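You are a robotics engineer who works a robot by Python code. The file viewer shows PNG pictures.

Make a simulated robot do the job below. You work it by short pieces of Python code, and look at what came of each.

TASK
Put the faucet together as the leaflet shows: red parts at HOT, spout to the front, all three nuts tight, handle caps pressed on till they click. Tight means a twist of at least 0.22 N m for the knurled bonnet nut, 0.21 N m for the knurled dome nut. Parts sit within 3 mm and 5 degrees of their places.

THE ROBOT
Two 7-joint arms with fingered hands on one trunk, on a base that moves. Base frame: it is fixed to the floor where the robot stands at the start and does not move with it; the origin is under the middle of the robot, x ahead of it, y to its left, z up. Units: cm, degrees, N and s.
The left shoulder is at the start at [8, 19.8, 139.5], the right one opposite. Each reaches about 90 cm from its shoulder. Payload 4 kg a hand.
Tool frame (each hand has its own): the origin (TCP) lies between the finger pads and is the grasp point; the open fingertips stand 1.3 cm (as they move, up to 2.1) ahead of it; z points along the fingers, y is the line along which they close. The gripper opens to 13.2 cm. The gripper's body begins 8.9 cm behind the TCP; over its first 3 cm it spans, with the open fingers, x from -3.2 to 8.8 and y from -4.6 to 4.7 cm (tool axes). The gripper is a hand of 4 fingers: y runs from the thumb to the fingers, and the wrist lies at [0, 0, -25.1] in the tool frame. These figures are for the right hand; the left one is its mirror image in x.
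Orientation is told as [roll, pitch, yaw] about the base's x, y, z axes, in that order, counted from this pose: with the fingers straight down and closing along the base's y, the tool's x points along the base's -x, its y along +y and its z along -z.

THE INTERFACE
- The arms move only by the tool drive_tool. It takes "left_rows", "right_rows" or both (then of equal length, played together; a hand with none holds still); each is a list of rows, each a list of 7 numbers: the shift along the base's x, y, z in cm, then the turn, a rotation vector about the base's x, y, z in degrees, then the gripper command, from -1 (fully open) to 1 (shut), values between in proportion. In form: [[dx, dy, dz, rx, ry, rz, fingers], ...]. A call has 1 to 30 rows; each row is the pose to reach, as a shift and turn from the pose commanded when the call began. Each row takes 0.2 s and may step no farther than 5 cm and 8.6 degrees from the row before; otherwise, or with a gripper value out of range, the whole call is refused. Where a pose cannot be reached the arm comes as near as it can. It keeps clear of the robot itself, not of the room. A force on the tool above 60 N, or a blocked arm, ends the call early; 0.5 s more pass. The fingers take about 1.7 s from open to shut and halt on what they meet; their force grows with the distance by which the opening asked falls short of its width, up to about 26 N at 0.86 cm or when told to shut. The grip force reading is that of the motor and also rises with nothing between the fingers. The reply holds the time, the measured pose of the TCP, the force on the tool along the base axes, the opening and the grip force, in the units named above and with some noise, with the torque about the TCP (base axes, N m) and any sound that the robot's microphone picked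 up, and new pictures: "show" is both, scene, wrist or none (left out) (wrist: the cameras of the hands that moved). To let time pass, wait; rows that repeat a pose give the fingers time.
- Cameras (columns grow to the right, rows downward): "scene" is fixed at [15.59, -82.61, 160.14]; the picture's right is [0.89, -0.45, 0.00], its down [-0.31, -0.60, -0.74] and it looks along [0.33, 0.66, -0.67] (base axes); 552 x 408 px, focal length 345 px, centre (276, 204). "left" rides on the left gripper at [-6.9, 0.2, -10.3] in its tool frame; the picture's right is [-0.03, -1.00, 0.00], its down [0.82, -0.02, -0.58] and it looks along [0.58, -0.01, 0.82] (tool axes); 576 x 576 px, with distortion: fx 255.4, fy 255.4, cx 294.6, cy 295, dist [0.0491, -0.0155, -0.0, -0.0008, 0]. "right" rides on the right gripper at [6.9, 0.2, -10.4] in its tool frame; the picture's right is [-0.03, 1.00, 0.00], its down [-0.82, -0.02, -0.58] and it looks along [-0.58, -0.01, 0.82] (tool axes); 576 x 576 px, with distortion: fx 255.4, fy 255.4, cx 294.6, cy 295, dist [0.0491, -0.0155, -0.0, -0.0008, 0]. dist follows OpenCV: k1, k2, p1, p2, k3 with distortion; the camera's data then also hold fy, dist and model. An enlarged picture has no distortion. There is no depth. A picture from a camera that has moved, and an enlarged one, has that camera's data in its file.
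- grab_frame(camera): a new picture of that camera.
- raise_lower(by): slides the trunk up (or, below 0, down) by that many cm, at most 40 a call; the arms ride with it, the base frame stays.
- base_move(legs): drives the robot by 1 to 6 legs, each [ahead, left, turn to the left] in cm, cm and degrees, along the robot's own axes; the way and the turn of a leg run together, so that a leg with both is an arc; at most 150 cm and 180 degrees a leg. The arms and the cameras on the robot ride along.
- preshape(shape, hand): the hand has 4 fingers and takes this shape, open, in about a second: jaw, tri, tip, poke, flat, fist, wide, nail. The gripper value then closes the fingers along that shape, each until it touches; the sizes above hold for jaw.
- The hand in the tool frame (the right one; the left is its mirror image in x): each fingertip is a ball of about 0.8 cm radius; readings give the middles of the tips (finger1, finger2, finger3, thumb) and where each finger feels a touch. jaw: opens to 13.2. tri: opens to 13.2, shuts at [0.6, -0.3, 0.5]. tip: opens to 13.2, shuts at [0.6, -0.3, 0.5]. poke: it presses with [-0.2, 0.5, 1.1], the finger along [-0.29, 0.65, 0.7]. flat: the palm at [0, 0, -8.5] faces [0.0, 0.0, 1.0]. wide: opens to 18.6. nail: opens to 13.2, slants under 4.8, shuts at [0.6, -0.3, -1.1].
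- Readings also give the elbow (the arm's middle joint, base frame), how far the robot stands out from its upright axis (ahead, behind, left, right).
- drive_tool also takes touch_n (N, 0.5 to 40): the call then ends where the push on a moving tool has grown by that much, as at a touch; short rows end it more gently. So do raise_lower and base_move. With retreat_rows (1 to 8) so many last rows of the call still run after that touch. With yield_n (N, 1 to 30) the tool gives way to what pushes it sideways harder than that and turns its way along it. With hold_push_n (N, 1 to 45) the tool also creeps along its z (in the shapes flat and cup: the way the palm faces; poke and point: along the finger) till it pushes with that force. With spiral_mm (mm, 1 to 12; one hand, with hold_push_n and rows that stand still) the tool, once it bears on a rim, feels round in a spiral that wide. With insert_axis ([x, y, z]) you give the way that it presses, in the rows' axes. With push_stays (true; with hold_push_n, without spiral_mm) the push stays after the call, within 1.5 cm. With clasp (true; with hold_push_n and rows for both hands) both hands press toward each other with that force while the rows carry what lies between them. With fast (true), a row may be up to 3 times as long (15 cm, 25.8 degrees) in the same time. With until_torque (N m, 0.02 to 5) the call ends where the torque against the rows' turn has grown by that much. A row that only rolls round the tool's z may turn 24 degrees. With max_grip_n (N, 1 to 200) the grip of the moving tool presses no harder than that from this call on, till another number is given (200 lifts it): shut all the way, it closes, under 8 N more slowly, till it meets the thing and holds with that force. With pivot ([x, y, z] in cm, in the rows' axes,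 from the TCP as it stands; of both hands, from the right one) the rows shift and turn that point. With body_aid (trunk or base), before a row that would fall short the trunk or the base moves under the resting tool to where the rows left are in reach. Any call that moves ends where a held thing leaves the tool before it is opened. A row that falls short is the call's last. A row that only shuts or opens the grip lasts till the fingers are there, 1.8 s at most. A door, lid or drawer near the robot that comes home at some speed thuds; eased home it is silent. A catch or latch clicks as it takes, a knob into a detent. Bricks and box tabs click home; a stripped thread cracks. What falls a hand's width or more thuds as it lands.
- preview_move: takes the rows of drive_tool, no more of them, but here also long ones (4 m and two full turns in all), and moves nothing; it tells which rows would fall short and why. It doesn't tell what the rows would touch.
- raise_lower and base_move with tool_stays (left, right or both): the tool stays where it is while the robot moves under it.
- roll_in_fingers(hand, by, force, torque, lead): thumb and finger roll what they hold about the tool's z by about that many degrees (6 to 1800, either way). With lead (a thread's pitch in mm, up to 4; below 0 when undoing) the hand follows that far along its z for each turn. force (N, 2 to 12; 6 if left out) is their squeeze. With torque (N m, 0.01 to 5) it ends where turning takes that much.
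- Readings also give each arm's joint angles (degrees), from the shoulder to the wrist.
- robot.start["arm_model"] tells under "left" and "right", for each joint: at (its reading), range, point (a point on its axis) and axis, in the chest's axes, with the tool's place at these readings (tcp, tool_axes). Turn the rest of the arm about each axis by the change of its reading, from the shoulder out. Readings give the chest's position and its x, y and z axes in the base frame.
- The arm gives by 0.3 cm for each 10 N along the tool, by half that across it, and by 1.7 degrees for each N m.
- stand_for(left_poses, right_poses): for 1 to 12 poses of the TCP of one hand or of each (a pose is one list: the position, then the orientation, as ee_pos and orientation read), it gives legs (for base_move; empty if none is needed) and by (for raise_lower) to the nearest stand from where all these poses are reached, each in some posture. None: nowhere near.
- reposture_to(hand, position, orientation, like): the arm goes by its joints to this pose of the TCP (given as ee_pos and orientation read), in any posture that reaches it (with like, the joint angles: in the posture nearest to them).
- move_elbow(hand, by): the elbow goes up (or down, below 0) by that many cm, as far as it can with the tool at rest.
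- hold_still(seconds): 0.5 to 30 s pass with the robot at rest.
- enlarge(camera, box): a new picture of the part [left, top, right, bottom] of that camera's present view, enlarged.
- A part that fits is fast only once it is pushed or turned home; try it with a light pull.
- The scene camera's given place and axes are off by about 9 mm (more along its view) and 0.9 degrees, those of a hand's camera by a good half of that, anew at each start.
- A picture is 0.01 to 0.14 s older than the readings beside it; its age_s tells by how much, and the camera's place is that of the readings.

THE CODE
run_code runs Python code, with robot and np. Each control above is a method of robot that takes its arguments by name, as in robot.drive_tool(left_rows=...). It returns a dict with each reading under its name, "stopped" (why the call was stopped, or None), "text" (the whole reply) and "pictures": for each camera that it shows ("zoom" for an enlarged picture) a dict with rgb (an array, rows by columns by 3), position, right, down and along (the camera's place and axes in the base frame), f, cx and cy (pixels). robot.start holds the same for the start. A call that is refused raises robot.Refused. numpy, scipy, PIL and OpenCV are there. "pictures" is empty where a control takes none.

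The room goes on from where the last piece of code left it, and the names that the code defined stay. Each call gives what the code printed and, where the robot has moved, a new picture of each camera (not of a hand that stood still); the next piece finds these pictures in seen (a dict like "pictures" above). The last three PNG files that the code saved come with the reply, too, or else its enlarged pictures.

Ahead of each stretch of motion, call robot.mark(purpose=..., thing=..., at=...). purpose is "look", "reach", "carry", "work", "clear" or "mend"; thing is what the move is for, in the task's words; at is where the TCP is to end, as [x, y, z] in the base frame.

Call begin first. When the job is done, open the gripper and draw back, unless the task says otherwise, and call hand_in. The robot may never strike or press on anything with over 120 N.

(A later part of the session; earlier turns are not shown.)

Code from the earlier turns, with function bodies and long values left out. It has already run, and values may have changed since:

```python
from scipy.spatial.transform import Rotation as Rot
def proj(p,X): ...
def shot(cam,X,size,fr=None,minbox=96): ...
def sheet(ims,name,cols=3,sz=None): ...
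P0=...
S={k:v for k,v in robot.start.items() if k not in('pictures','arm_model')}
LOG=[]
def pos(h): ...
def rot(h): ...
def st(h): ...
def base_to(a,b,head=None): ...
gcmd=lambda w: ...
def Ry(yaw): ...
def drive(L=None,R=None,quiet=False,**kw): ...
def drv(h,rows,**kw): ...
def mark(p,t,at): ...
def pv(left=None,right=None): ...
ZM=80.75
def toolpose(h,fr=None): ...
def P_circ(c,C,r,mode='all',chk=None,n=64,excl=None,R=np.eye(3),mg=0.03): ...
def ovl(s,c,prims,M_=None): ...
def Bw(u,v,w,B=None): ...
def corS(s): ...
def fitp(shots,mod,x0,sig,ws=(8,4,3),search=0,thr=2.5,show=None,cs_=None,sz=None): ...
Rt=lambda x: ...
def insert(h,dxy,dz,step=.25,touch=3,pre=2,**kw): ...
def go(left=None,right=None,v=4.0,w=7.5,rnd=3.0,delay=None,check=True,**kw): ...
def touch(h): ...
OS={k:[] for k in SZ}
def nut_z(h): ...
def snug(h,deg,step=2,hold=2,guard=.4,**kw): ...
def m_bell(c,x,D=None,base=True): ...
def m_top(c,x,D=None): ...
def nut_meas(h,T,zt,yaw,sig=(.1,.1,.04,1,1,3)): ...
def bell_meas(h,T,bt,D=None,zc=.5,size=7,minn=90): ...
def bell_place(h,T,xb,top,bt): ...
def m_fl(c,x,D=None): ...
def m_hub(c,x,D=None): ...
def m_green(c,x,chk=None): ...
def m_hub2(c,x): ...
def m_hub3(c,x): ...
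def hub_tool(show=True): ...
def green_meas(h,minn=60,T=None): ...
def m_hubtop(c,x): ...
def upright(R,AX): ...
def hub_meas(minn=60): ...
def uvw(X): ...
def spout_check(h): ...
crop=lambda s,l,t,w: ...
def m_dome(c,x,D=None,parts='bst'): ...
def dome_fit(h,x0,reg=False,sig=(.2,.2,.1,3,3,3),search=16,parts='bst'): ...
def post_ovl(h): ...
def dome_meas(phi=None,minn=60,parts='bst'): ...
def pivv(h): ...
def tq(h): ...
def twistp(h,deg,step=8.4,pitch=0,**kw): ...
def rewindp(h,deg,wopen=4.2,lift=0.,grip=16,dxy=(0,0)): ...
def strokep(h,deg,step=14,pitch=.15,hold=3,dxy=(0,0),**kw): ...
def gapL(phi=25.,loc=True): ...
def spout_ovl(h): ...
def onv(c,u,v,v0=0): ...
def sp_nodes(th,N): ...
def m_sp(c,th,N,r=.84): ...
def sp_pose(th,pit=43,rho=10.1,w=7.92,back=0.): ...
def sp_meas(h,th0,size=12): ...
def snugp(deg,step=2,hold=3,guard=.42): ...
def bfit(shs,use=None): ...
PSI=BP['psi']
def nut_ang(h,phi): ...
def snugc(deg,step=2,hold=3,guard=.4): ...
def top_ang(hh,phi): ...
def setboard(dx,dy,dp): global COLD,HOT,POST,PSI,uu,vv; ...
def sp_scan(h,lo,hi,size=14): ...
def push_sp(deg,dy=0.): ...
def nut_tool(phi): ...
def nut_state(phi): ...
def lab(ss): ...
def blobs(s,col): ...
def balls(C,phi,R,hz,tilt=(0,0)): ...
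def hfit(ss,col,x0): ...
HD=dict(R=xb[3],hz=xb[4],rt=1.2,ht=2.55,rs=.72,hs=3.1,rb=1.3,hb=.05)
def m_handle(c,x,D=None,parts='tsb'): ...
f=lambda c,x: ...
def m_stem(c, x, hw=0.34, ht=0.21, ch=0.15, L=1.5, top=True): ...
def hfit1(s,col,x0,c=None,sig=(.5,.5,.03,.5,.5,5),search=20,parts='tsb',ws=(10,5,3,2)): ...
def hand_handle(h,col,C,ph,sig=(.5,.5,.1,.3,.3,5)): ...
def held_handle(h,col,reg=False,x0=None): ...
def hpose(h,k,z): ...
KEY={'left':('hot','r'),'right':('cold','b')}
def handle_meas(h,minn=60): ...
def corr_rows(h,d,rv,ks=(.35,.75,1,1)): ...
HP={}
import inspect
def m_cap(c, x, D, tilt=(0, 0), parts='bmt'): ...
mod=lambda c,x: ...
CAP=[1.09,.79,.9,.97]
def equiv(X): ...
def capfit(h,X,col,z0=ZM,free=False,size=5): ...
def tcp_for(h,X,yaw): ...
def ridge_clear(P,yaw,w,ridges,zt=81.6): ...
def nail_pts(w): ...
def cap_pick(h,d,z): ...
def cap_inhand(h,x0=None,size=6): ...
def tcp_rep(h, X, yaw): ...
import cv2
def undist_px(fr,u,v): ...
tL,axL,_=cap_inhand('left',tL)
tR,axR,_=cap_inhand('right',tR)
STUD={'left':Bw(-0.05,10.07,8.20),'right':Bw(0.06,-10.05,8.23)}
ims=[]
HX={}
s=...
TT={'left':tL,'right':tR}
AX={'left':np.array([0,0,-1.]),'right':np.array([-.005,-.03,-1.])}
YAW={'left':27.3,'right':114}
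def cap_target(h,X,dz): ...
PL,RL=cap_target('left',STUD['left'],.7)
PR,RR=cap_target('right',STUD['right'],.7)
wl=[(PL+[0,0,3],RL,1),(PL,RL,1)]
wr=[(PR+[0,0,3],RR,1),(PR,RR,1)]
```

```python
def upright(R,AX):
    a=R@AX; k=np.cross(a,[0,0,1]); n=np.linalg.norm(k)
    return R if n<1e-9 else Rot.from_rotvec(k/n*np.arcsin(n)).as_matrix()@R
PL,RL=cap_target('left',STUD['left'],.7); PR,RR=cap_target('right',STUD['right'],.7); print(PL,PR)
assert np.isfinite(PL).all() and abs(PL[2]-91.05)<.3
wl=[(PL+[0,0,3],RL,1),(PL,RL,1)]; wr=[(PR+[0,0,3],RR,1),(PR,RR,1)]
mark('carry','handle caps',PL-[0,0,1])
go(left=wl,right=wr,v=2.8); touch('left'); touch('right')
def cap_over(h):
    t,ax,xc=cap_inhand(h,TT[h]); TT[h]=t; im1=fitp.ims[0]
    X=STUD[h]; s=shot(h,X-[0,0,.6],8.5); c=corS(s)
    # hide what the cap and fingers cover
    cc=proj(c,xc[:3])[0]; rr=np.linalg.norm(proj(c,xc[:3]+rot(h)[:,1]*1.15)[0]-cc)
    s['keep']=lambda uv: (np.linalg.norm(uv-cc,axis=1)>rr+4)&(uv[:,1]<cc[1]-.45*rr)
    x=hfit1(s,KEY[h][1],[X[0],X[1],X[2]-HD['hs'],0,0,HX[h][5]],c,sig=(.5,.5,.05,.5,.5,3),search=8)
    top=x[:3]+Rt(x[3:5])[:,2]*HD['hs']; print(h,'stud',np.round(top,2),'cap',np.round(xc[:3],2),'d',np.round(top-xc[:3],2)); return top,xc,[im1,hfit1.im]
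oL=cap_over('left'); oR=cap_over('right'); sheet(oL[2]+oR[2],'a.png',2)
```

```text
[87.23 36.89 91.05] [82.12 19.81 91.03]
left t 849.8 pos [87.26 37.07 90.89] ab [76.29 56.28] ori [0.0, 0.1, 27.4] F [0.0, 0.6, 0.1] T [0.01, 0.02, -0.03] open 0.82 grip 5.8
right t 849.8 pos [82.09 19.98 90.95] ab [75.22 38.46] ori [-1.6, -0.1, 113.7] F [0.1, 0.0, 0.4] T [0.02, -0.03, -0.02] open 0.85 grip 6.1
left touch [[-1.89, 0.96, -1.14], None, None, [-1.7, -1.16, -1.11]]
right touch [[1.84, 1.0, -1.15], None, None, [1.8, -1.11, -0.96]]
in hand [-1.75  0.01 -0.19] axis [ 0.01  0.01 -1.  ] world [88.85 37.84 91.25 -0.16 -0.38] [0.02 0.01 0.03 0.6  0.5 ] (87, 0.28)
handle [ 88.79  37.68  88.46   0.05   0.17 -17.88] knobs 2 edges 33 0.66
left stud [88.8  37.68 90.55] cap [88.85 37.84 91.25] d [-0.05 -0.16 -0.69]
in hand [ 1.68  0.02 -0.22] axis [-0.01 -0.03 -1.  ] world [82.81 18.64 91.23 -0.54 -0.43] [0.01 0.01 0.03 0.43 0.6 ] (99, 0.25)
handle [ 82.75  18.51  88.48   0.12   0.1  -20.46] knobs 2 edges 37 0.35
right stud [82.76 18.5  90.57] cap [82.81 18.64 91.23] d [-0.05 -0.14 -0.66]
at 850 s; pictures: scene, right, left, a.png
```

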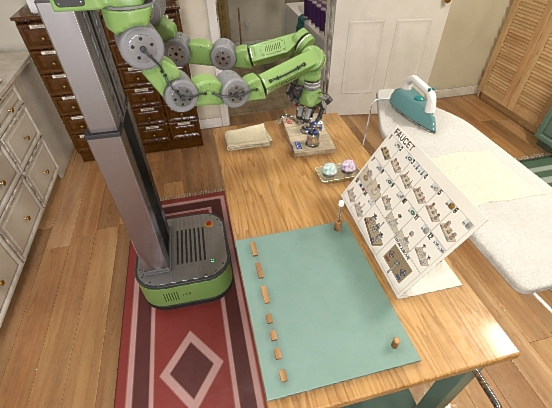

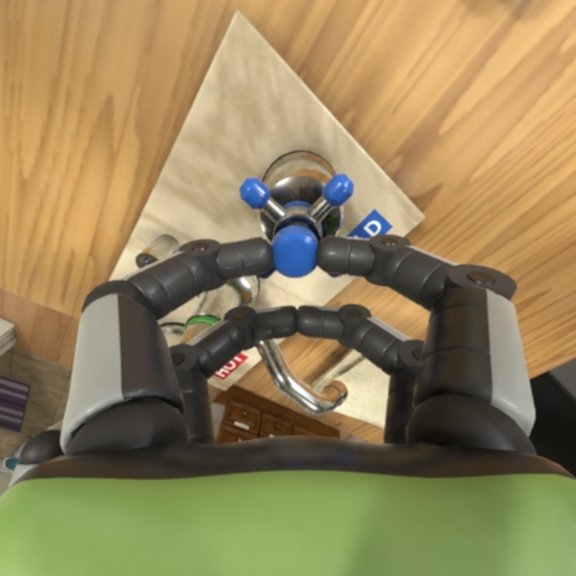

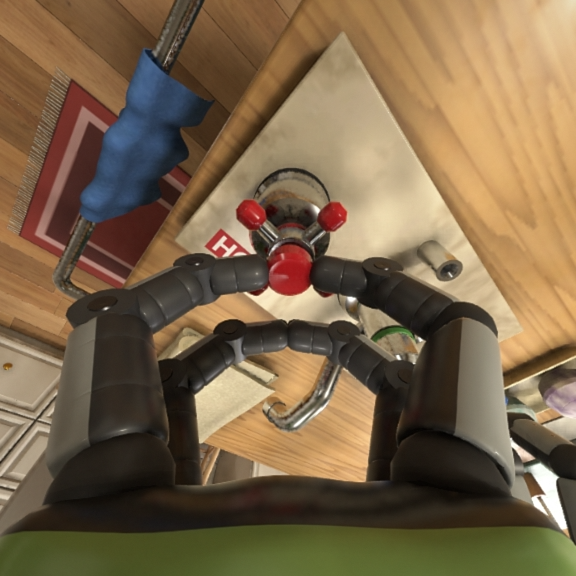

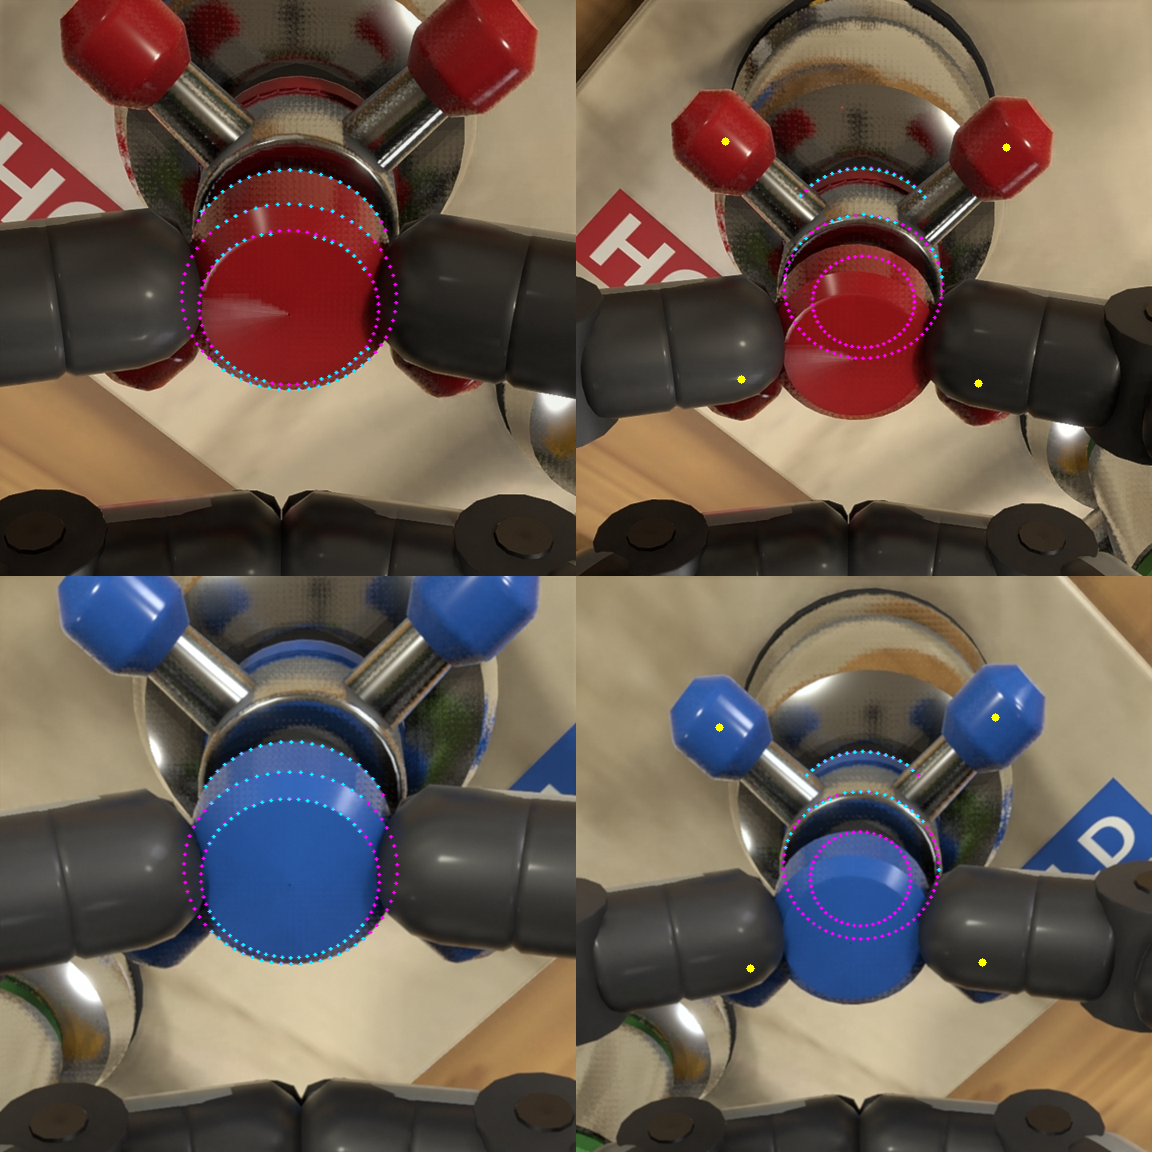

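```python
dL=(oL[0]-oL[1][:3])[:2]*.7; dR=(oR[0]-oR[1][:3])[:2]*.7
drive([[*dL,-z,0,0,0,1] for z in(.15,.3,.45)],[[*dR,-z,0,0,0,1] for z in(.15,.3,.42)])
oL=cap_over('left'); oR=cap_over('right'); sheet(oL[2]+oR[2],'a.png',2)
```

```text
left t 850.8 pos [87.21 36.82 90.5 ] ab [76.3  56.03] ori [0.0, 0.1, 27.4] F [0.2, -0.1, 0.3] T [0.01, 0.01, -0.01] open 0.82 grip 5.8
right t 850.8 pos [82.14 19.91 90.67] ab [75.29 38.4 ] ori [-1.7, -0.1, 113.7] F [-0.2, -0.3, -0.2] T [0.01, 0.02, 0.0] open 0.85 grip 6.1
in hand [-1.75  0.01 -0.18] axis [ 0.01  0.01 -1.  ] world [88.77 37.72 90.82 -0.22 -0.36] [0.02 0.01 0.03 0.57 0.49] (88, 0.23)
handle [ 88.81  37.68  88.47   0.     0.13 -17.92] knobs 2 edges 33 0.86
left stud [88.81 37.68 90.56] cap [88.77 37.72 90.82] d [ 0.04 -0.04 -0.26]
in hand [ 1.67  0.03 -0.23] axis [-0.01 -0.03 -1.  ] world [82.62 18.42 90.8  -0.41 -0.41] [0.01 0.01 0.03 0.44 0.63] (95, 0.26)
handle [ 82.59  18.41  88.47   0.14   0.11 -20.48] knobs 2 edges 32 0.36
right stud [82.6  18.41 90.56] cap [82.62 18.42 90.8 ] d [-0.02 -0.02 -0.25]
at 851 s; pictures: scene, right, left, a.png
```

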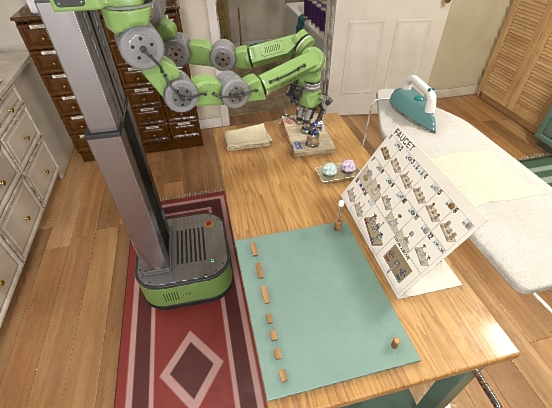

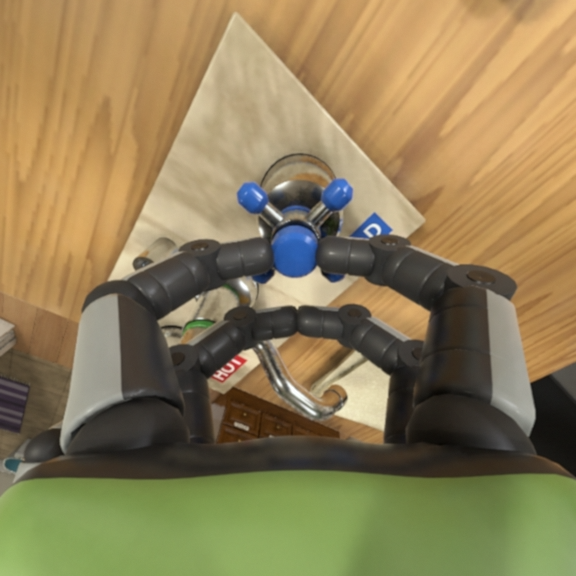

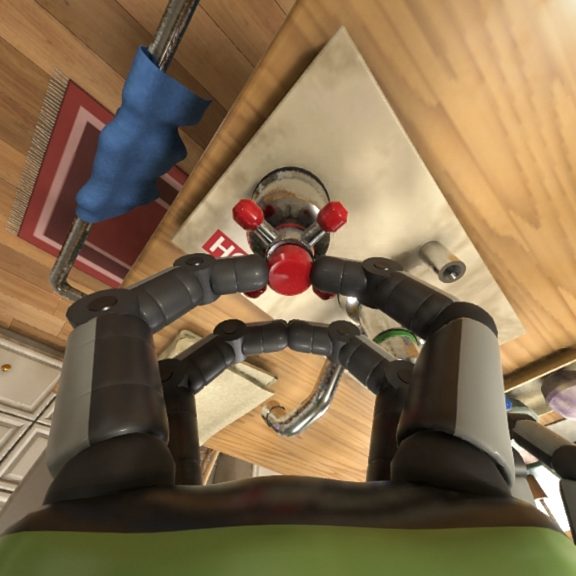

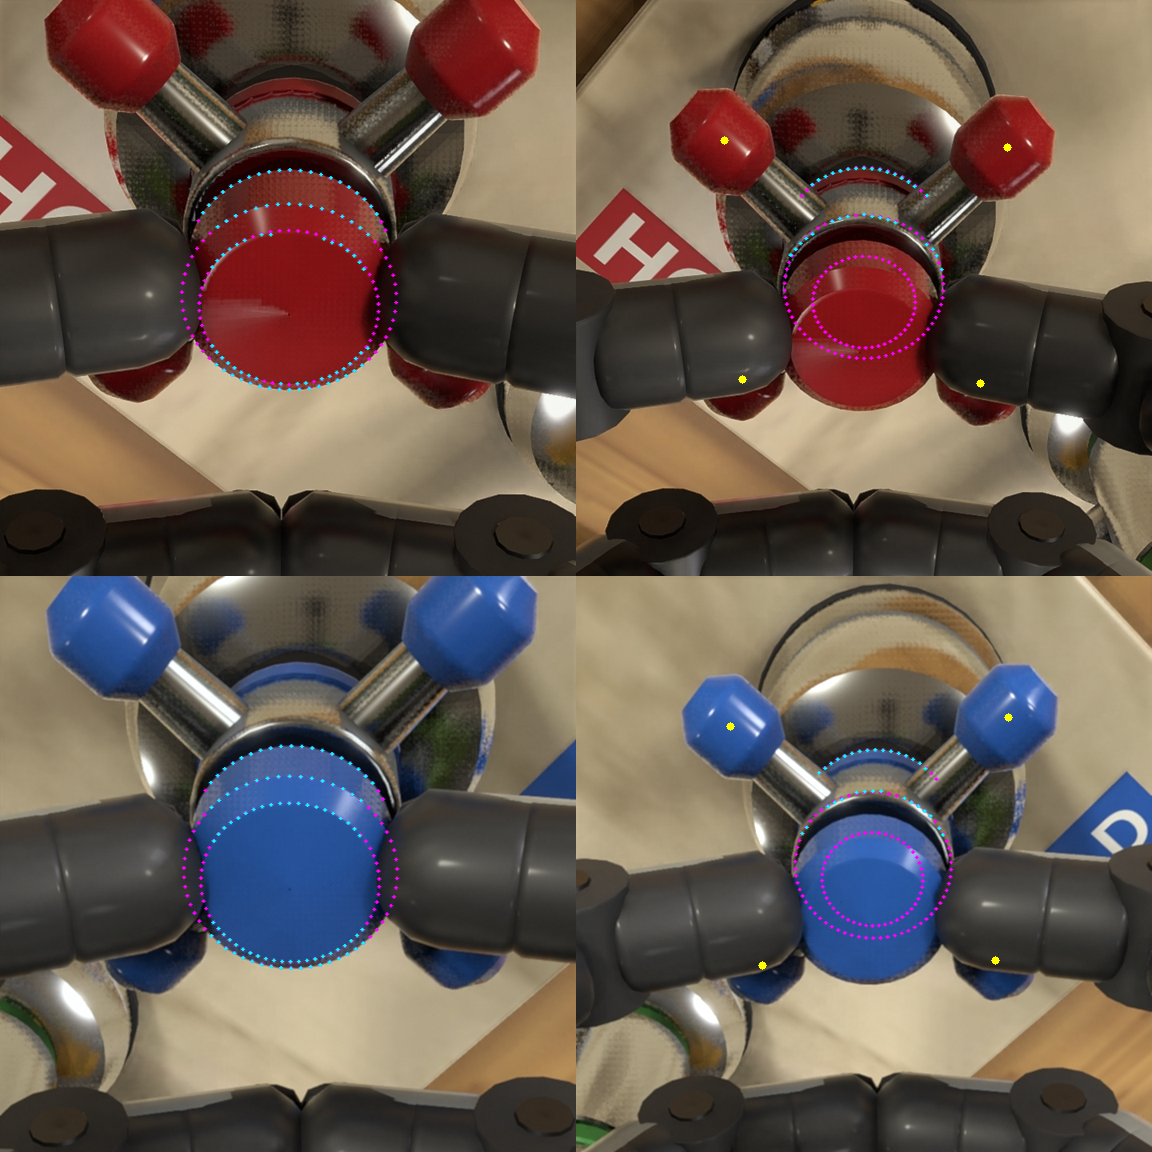

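```python
mark('carry','red handle cap',pos('left')-[0,0,.66])
r=insert('left',[.02,-.02],.9,step=.12,touch=3,pre=0); touch('left'); print(S['left_fingertips'])
oL=cap_over('left'); sheet(oL[2],'a.png',2)
```

```text
STOPPED: stopped in row 7 (left hand): the force on the tool changed by as much as was asked; the commanded pose now lies on the row's line, as far along as the tool got
left t 852.6 pos [87.22 36.91 89.97] ab [76.29 56.12] ori [0.0, 0.0, 27.5] F [0.0, -0.3, 0.7] T [0.04, -0.03, 0.0] open 0.82 grip 6.3
  > heard: snap
left touch [[-1.95, 1.04, -1.04], None, None, [-1.8, -1.12, -1.14]]
[[-1.84, 1.61, -1.14], [1.82, 0.57, -1.17], [1.81, -0.6, -1.2], [-1.83, -1.68, -1.09]]
in hand [-1.9   0.04 -0.43] axis [ 0.06 -0.   -1.  ] world [88.97 37.76 90.52  1.69 -2.8 ] [0.02 0.02 0.04 0.64 0.51] (76, 0.65)
handle [ 88.83  37.65  88.45  -0.03   0.21 -17.71] knobs 2 edges 16 0.78
left stud [88.84 37.65 90.54] cap [88.97 37.76 90.52] d [-0.13 -0.11  0.01]
at 853 s; pictures: scene, left, a.png
```

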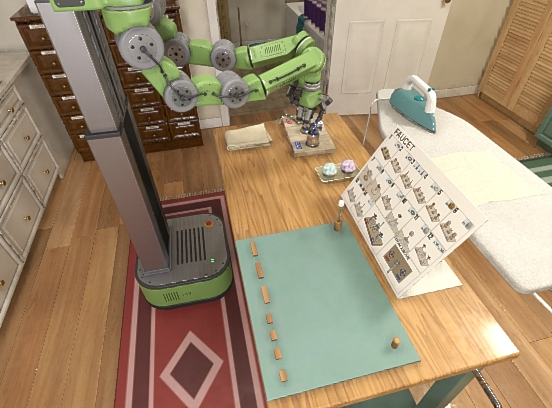

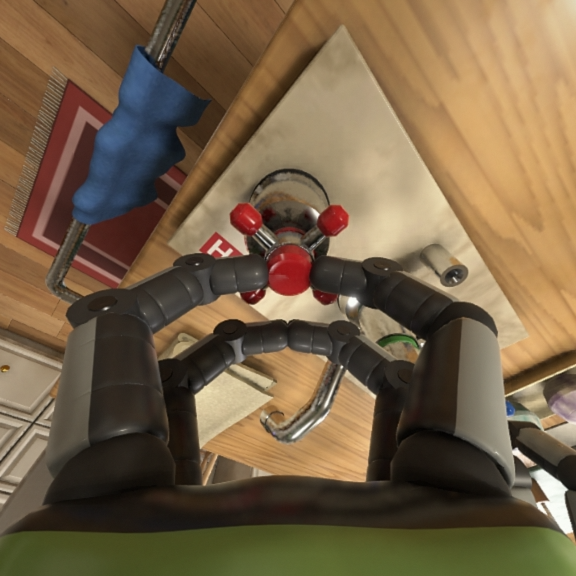

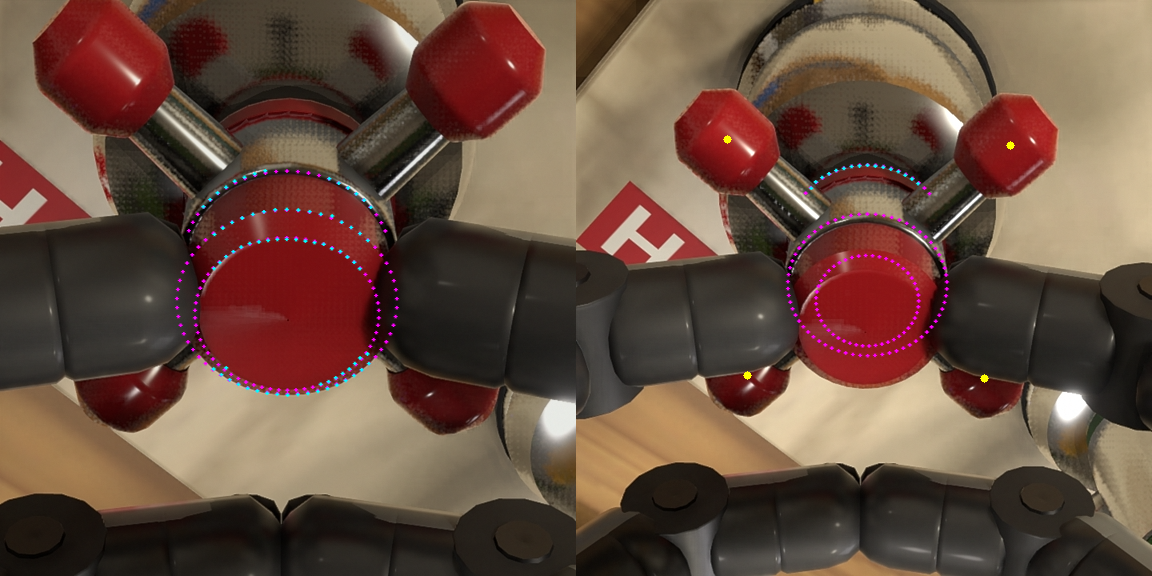

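```python
mark('work','red handle cap',pos('left')-[0,0,.2])
r=insert('left',[0,0],.36,step=.12,touch=6,pre=0); touch('left')
def cap_on(h,size=6):
    X=STUD[h]; s=shot(h,X,size); c=corS(s); top=np.array(globals()['oL' if h=='left' else 'oR'][0])
    im=ovl(s,c,m_cap(c,top-[0,0,HD['hs']-HD['ht']],CAP),(np.zeros(0,int),np.zeros((0,2)),np.zeros((0,2))))
    return [s['rgb'],im]
sheet(cap_on('left'),'a.png',2)
```

```text
left t 853.4 pos [87.31 36.75 89.99] ab [76.42 55.98] ori [-0.1, 0.0, 27.4] F [-0.4, -0.8, 4.3] T [0.08, -0.04, 0.0] open 0.87 grip 5.7
left touch [[-1.77, 0.99, -0.88], None, None, [-1.75, -1.08, -0.96]]
at 853 s; pictures: scene, a.png
```

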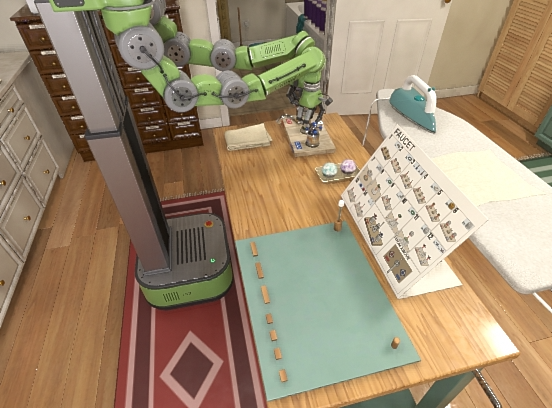

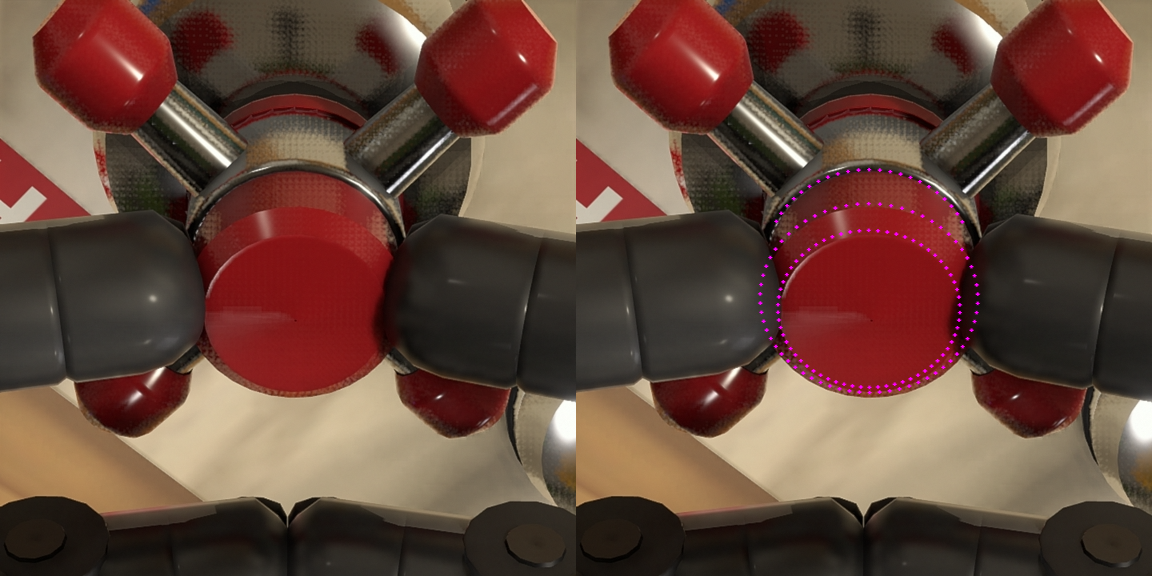

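```python
mark('clear','red handle cap',pos('left')+[0,0,3])
g=gcmd(3.8)
drv('left',[[0,0,.2,0,0,0,g],[0,0,.3,0,0,0,g],[0,0,1.0,0,0,0,g],[0,0,2,0,0,0,g],[0,0,3,0,0,0,g]]); touch('left')
def cap_check(h,cam=None,size=8.5):
    X=STUD[h]; s=shot(cam or h,X-[0,0,.4],size); c=corS(s)
    x=hfit1(s,KEY[h][1],[X[0],X[1],X[2]-HD['hs'],0,0,HX[h][5]],c,sig=(.5,.5,.03,.5,.5,3),search=8,parts='b'); im=hfit1.im
    o=x[:3]+[0,0,HD['ht']]
    xc,sd,q=fitp([s],lambda c,y:m_cap(c,y[:3],CAP,y[3:5]),[*o,0,0],[.03,.03,.3,3,3],ws=(10,6,4,3),thr=.8,cs_=[c])
    print(h,'hub top',np.round(o,2),'cap bottom',np.round(xc,2),np.round(sd,2),q); return [s['rgb'],fitp.ims[0],im]
sheet(cap_check('left')+[shot('right',STUD['left'],8),shot('scene',STUD['left'],8)],'a.png',3,500)
```

```text
left t 854.9 pos [87.23 36.94 92.74] ab [76.29 56.15] ori [0.0, 0.1, 27.4] F [0.8, -0.4, 0.0] T [0.0, 0.0, -0.03] open 3.66 grip 0.0
left touch None
handle [ 88.78  37.69  88.45   0.02   0.08 -17.31] knobs 3 edges 17 0.63
left hub top [88.78 37.69 90.14] cap bottom [88.8  37.7  90.35  0.91  0.34] [0.02 0.01 0.03 0.67 0.59] (135, 0.31)
at 855 s; pictures: scene, left, a.png
```

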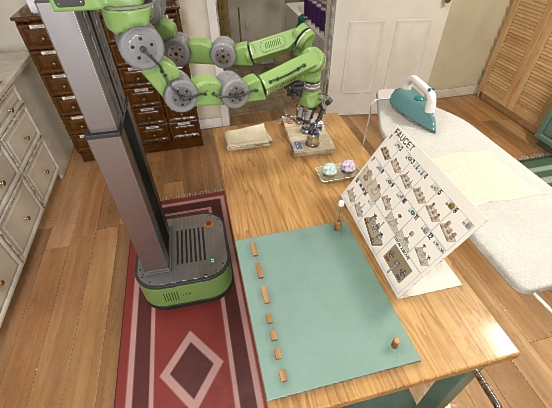

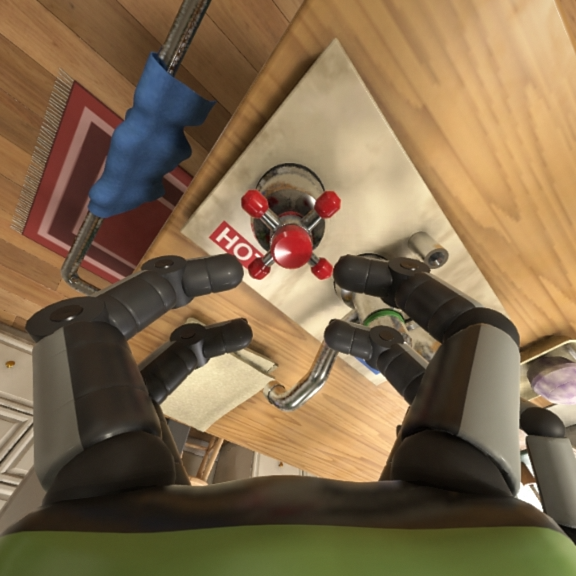

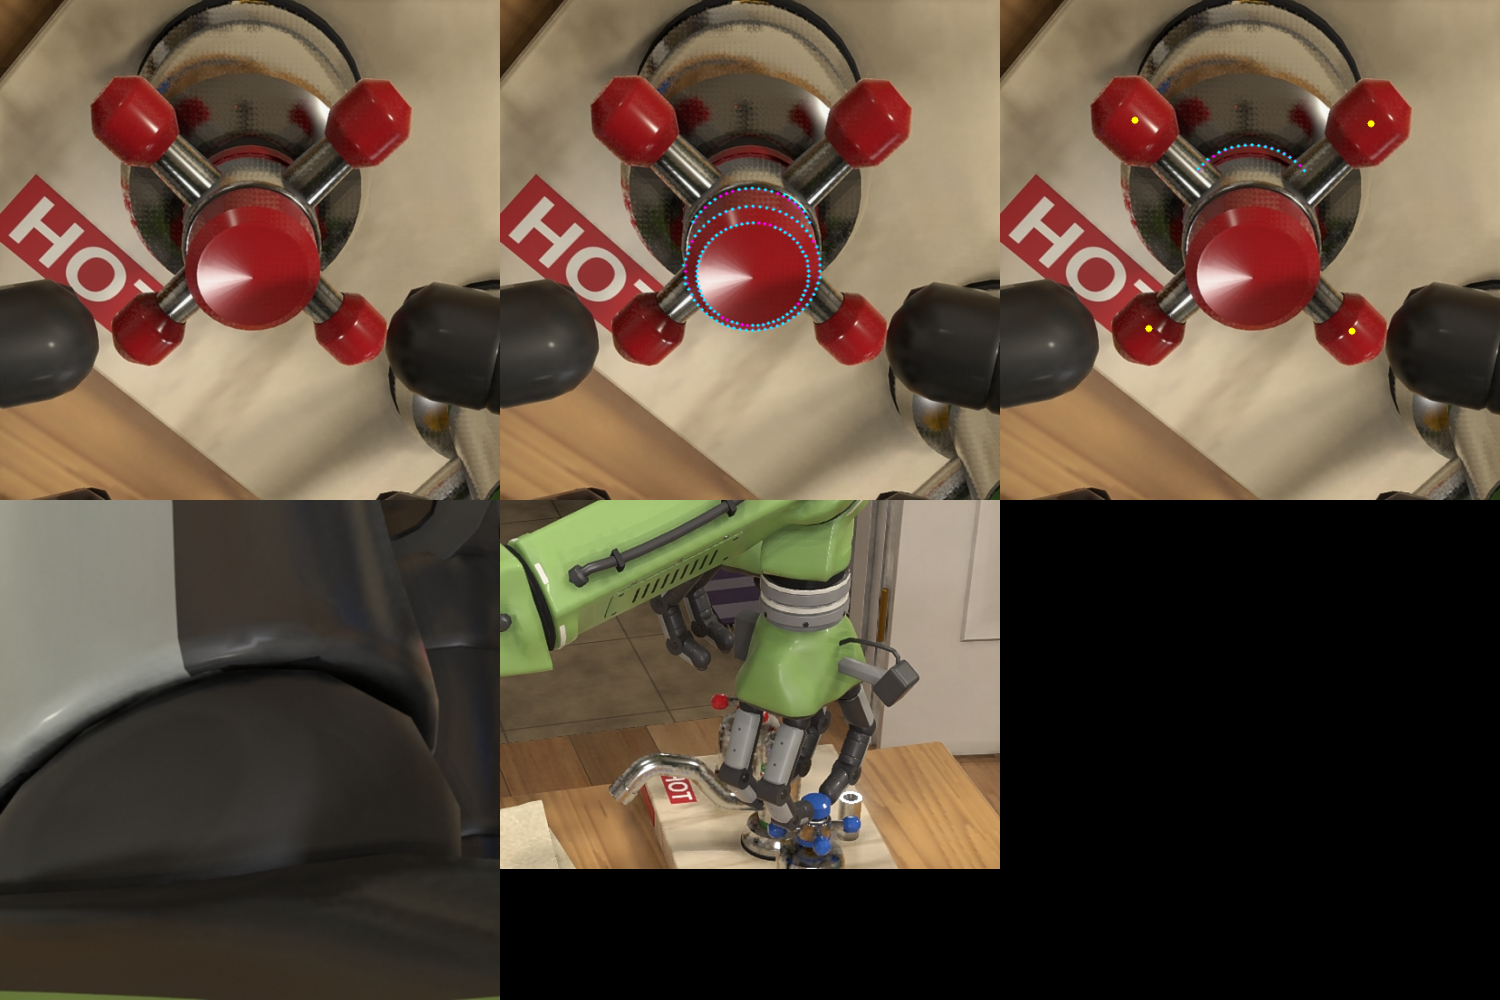

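```python
print([(i,l['t'],[x for x in l['text'].split('\n') if 'heard' in x]) for i,l in enumerate(LOG) if 'heard' in l['text']])
ims=[]
for k in ('rh','bh'):
    for i,s in enumerate(OS[k]):
        d=s['position']-P0[k]; el=np.degrees(np.arctan2(d[2],np.hypot(*d[:2]))); print(k,i,s['cam'],round(el),round(np.linalg.norm(d),1),round(s['f']/np.linalg.norm(d),1),end=' | ')
        if el<50: ims.append(lab(s['rgb'],f'{k}{i}') if 'lab' in globals() and len(inspect.signature(lab).parameters)==2 else s['rgb'])
sheet(ims[:9],'a.png',3,500)
```

```text
[(294, 852.6, ['heard: snap'])]
rh 0 right 78 24.7 36.2 | rh 1 right 63 27.1 57.3 | rh 2 scene 65 85.7 24.2 | rh 3 right 63 26.8 57.4 | rh 4 right 75 26.1 37.3 | rh 5 right 57 28.7 53.8 | rh 6 left 42 36.1 43.3 | rh 7 left 29 50.8 30.5 | rh 8 right 44 34.9 44.1 | rh 9 right 26 32.1 48.5 | rh 10 left 22 28.3 51.2 | rh 11 right 45 33.9 45.3 | rh 12 left 23 28.8 52.3 | bh 0 right 73 25.3 50.2 | bh 1 right 59 28.0 54.9 | bh 2 scene 60 90.0 23.0 | bh 3 right 85 24.3 43.8 | bh 4 right 57 28.3 54.7 | bh 5 right 74 26.1 58.8 | bh 6 left 48 32.4 47.4 | bh 7 right 54 29.5 51.9 | bh 8 right 54 29.5 51.9 | bh 9 left 48 32.4 47.4 | bh 10 left 34 43.6 35.3 | bh 11 right 60 28.3 54.5 | bh 12 right 39 22.5 59.3 | bh 13 left 36 18.0 66.4 | bh 14 right 56 29.0 53.5 | bh 15 left 37 18.6 67.4 |
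at 855 s; pictures: a.png
```

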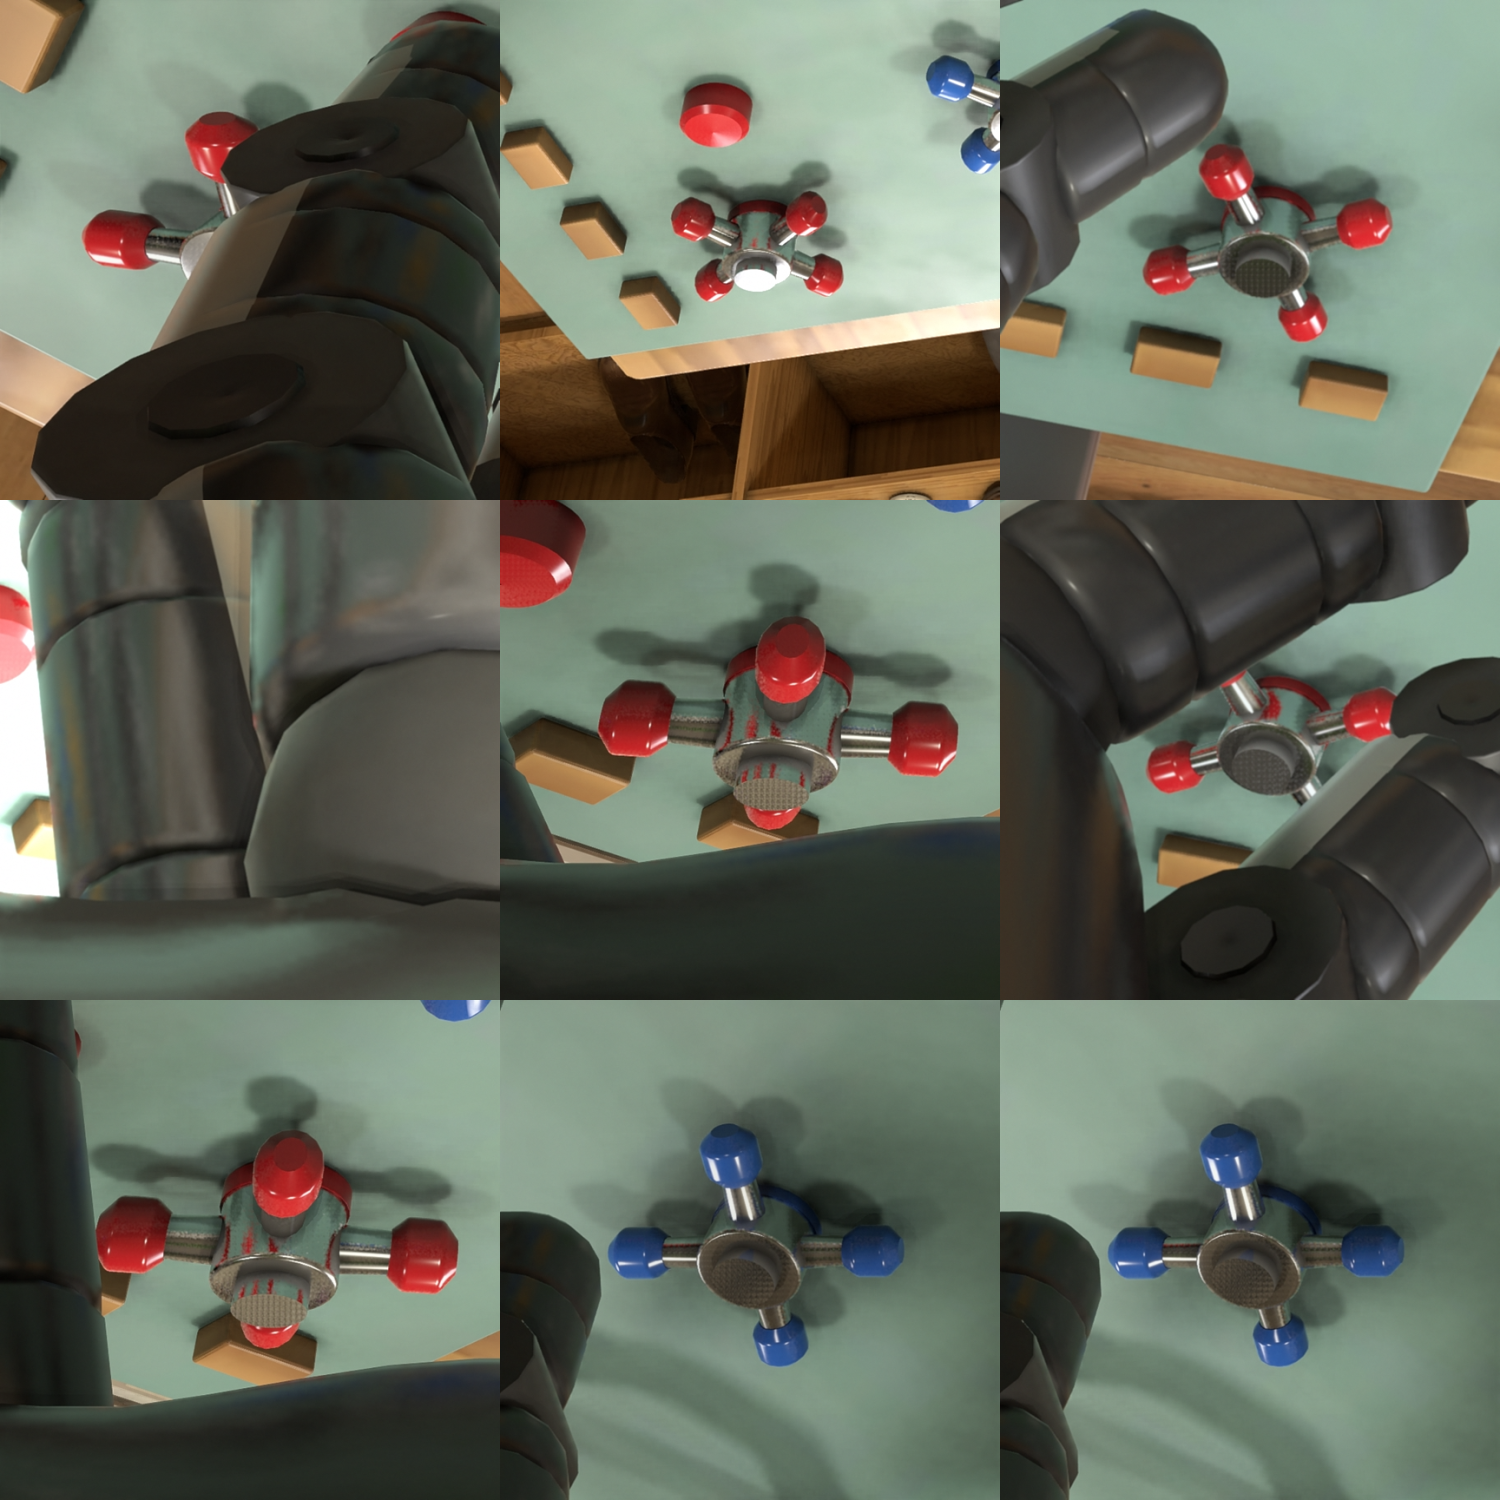

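```python
def m_h2(c,o,D):
    o=np.array(o); z=np.array([0,0,1.])
    return [P_circ(c,o+z*D[0],D[1],'near',None,mg=-.3),P_circ(c,o+z*D[2],D[3],'all',None,n=48),P_circ(c,o+z*D[0],D[3],'near',None,n=48,mg=.1),P_circ(c,o+z*.03,HD['rb'],'near',None,mg=.15)]
ims=[]
for k,i in (('rh',12),('rh',10),('bh',13),('bh',15),('bh',12)):
    s=OS[k][i]; c=corS(s)
    x=hfit1(s,k[0],[P0[k][0],P0[k][1]-.2,ZM,0,0,{'rh':0,'bh':0}[k]],c,sig=(.8,.8,.01,.1,.1,60))
    big=cv2.resize(hfit1.im[138:438,138:438],(600,600),interpolation=cv2.INTER_CUBIC); ims.append(big)
sheet(ims,'a.png',3,500)
```

```text
handle [ 35.64 -54.32  80.75   0.02   0.03  19.15] knobs 3 edges 104 0.76
handle [ 36.32 -54.06  80.75   0.03  -0.    20.14] knobs 3 edges 85 0.75
handle [ 48.01 -51.31  80.75   0.     0.01  31.09] knobs 2 edges 86 0.81
handle [ 47.59 -51.55  80.75   0.    -0.     0.  ] knobs 0 edges 93 0.61
handle [ 47.54 -51.37  80.75  -0.     0.     0.  ] knobs 0 edges 24 0.51
at 855 s; pictures: a.png
```

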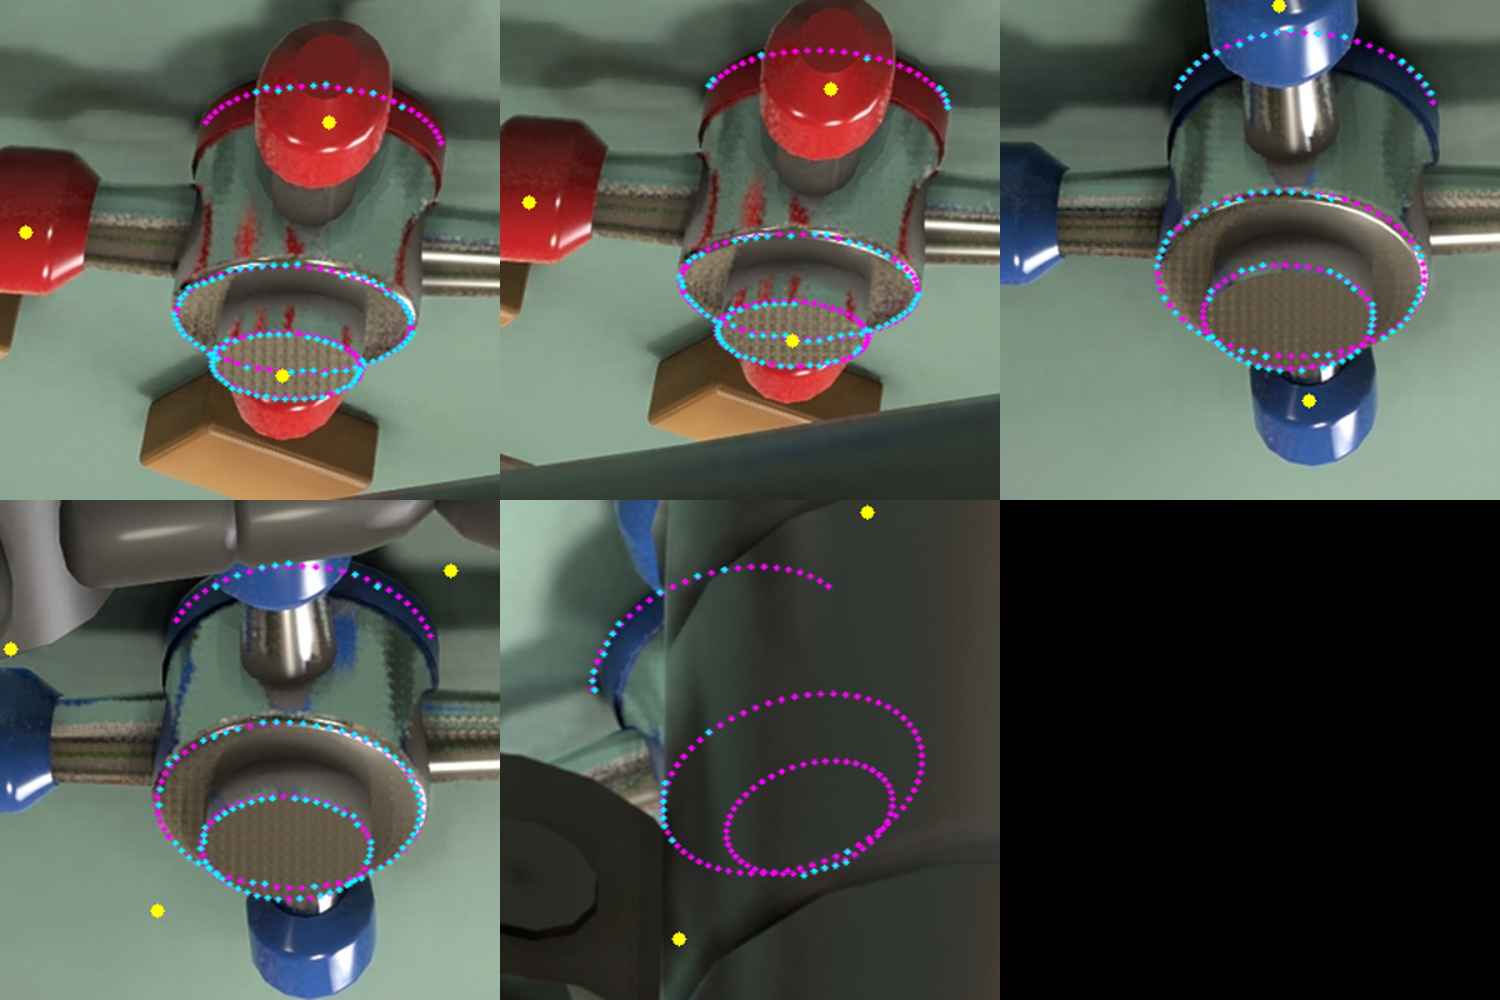

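```python
def joint(h,cam=None,size=3.6,o=None):
    X=STUD[h]; s=shot(cam or h,X-[0,0,.1],size,minbox=60); c=corS(s)
    xc,sd,q=fitp([s],lambda c,y:m_cap(c,y[:3],CAP,(0,0),'mt'),[*(X[:2] if o is None else o[:2]),90.25],[.2,.2,.3],ws=(20,10,5,3),thr=.6,cs_=[c],search=20)
    print(np.round(xc,2),np.round(sd,2),q)
    im=s['rgb'].copy()
    for r_,dz,col in ((CAP[0],0,(0,255,255)),(HD['rt'],0,(255,255,0)),(HD['rt'],-.2,(0,255,0))):
        Pp=P_circ(c,xc+[0,0,dz],r_,'near',mg=-.1); 
        for p in proj(c,Pp[0][Pp[3]])[::2]: cv2.circle(im,(int(round(p[0])),int(round(p[1]))),1,col,-1)
    return [s['rgb'],im]
sheet(joint('left'),'a.png',2,750)
```

```text
[88.8  37.68 90.34] [0.01 0.   0.02] (123, 0.72)
at 855 s; pictures: a.png
```

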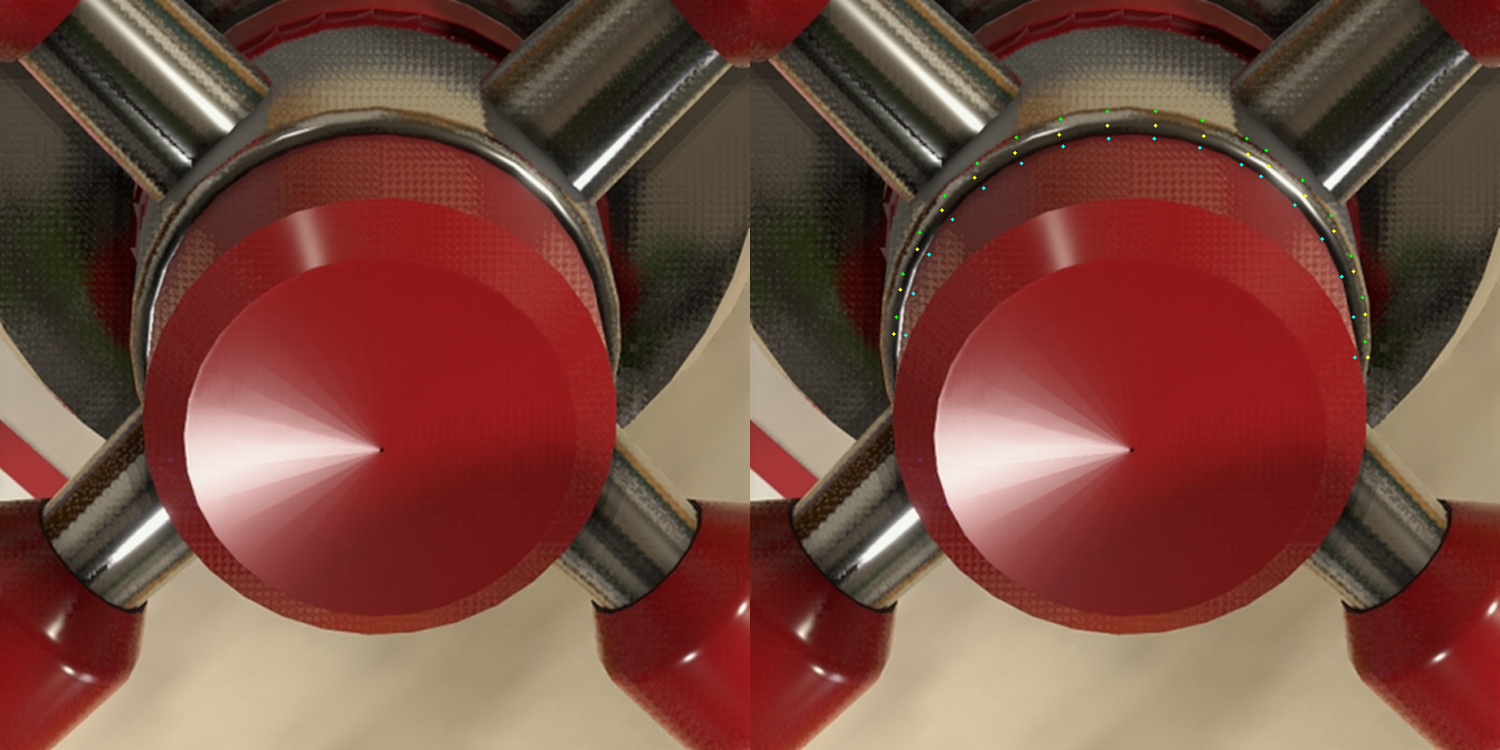

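```python
oR=cap_over('right'); d=(oR[0]-oR[1][:3])[:2]; assert np.abs(d).max()<.1
mark('work','blue handle cap',pos('right')-[0,0,.66])
r=insert('right',d*.5,1.1,step=.12,touch=6,pre=0); touch('right'); print(S['right_fingertips'])
sheet(cap_on('right'),'a.png',2)
```

```text
in hand [ 1.69  0.03 -0.24] axis [-0.01 -0.01 -1.  ] world [82.78 18.57 90.89 -0.12 -1.62] [0.01 0.01 0.03 0.43 0.59] (98, 0.25)
handle [ 82.76  18.57  88.47   0.01   0.11 -20.67] knobs 2 edges 36 0.56
right stud [82.76 18.57 90.57] cap [82.78 18.57 90.89] d [-0.01  0.01 -0.32]
STOPPED: stopped in row 10 (right hand): the force on the tool changed by as much as was asked; the commanded pose now lies on the row's line, as far along as the tool got
right t 857.4 pos [82.07 19.96 89.92] ab [75.21 38.44] ori [-1.7, 0.2, 113.6] F [0.2, -1.1, 2.4] T [-0.07, 0.04, -0.04] open 0.89 grip 6.2
  > heard: snap
right touch [[1.81, 1.11, -0.92], None, None, [1.95, -1.01, -1.07]]
[[1.75, 1.65, -1.16], [-1.8, 0.6, -1.18], [-1.85, -0.61, -1.14], [1.86, -1.56, -1.14]]
at 857 s; pictures: scene, right, a.png
```

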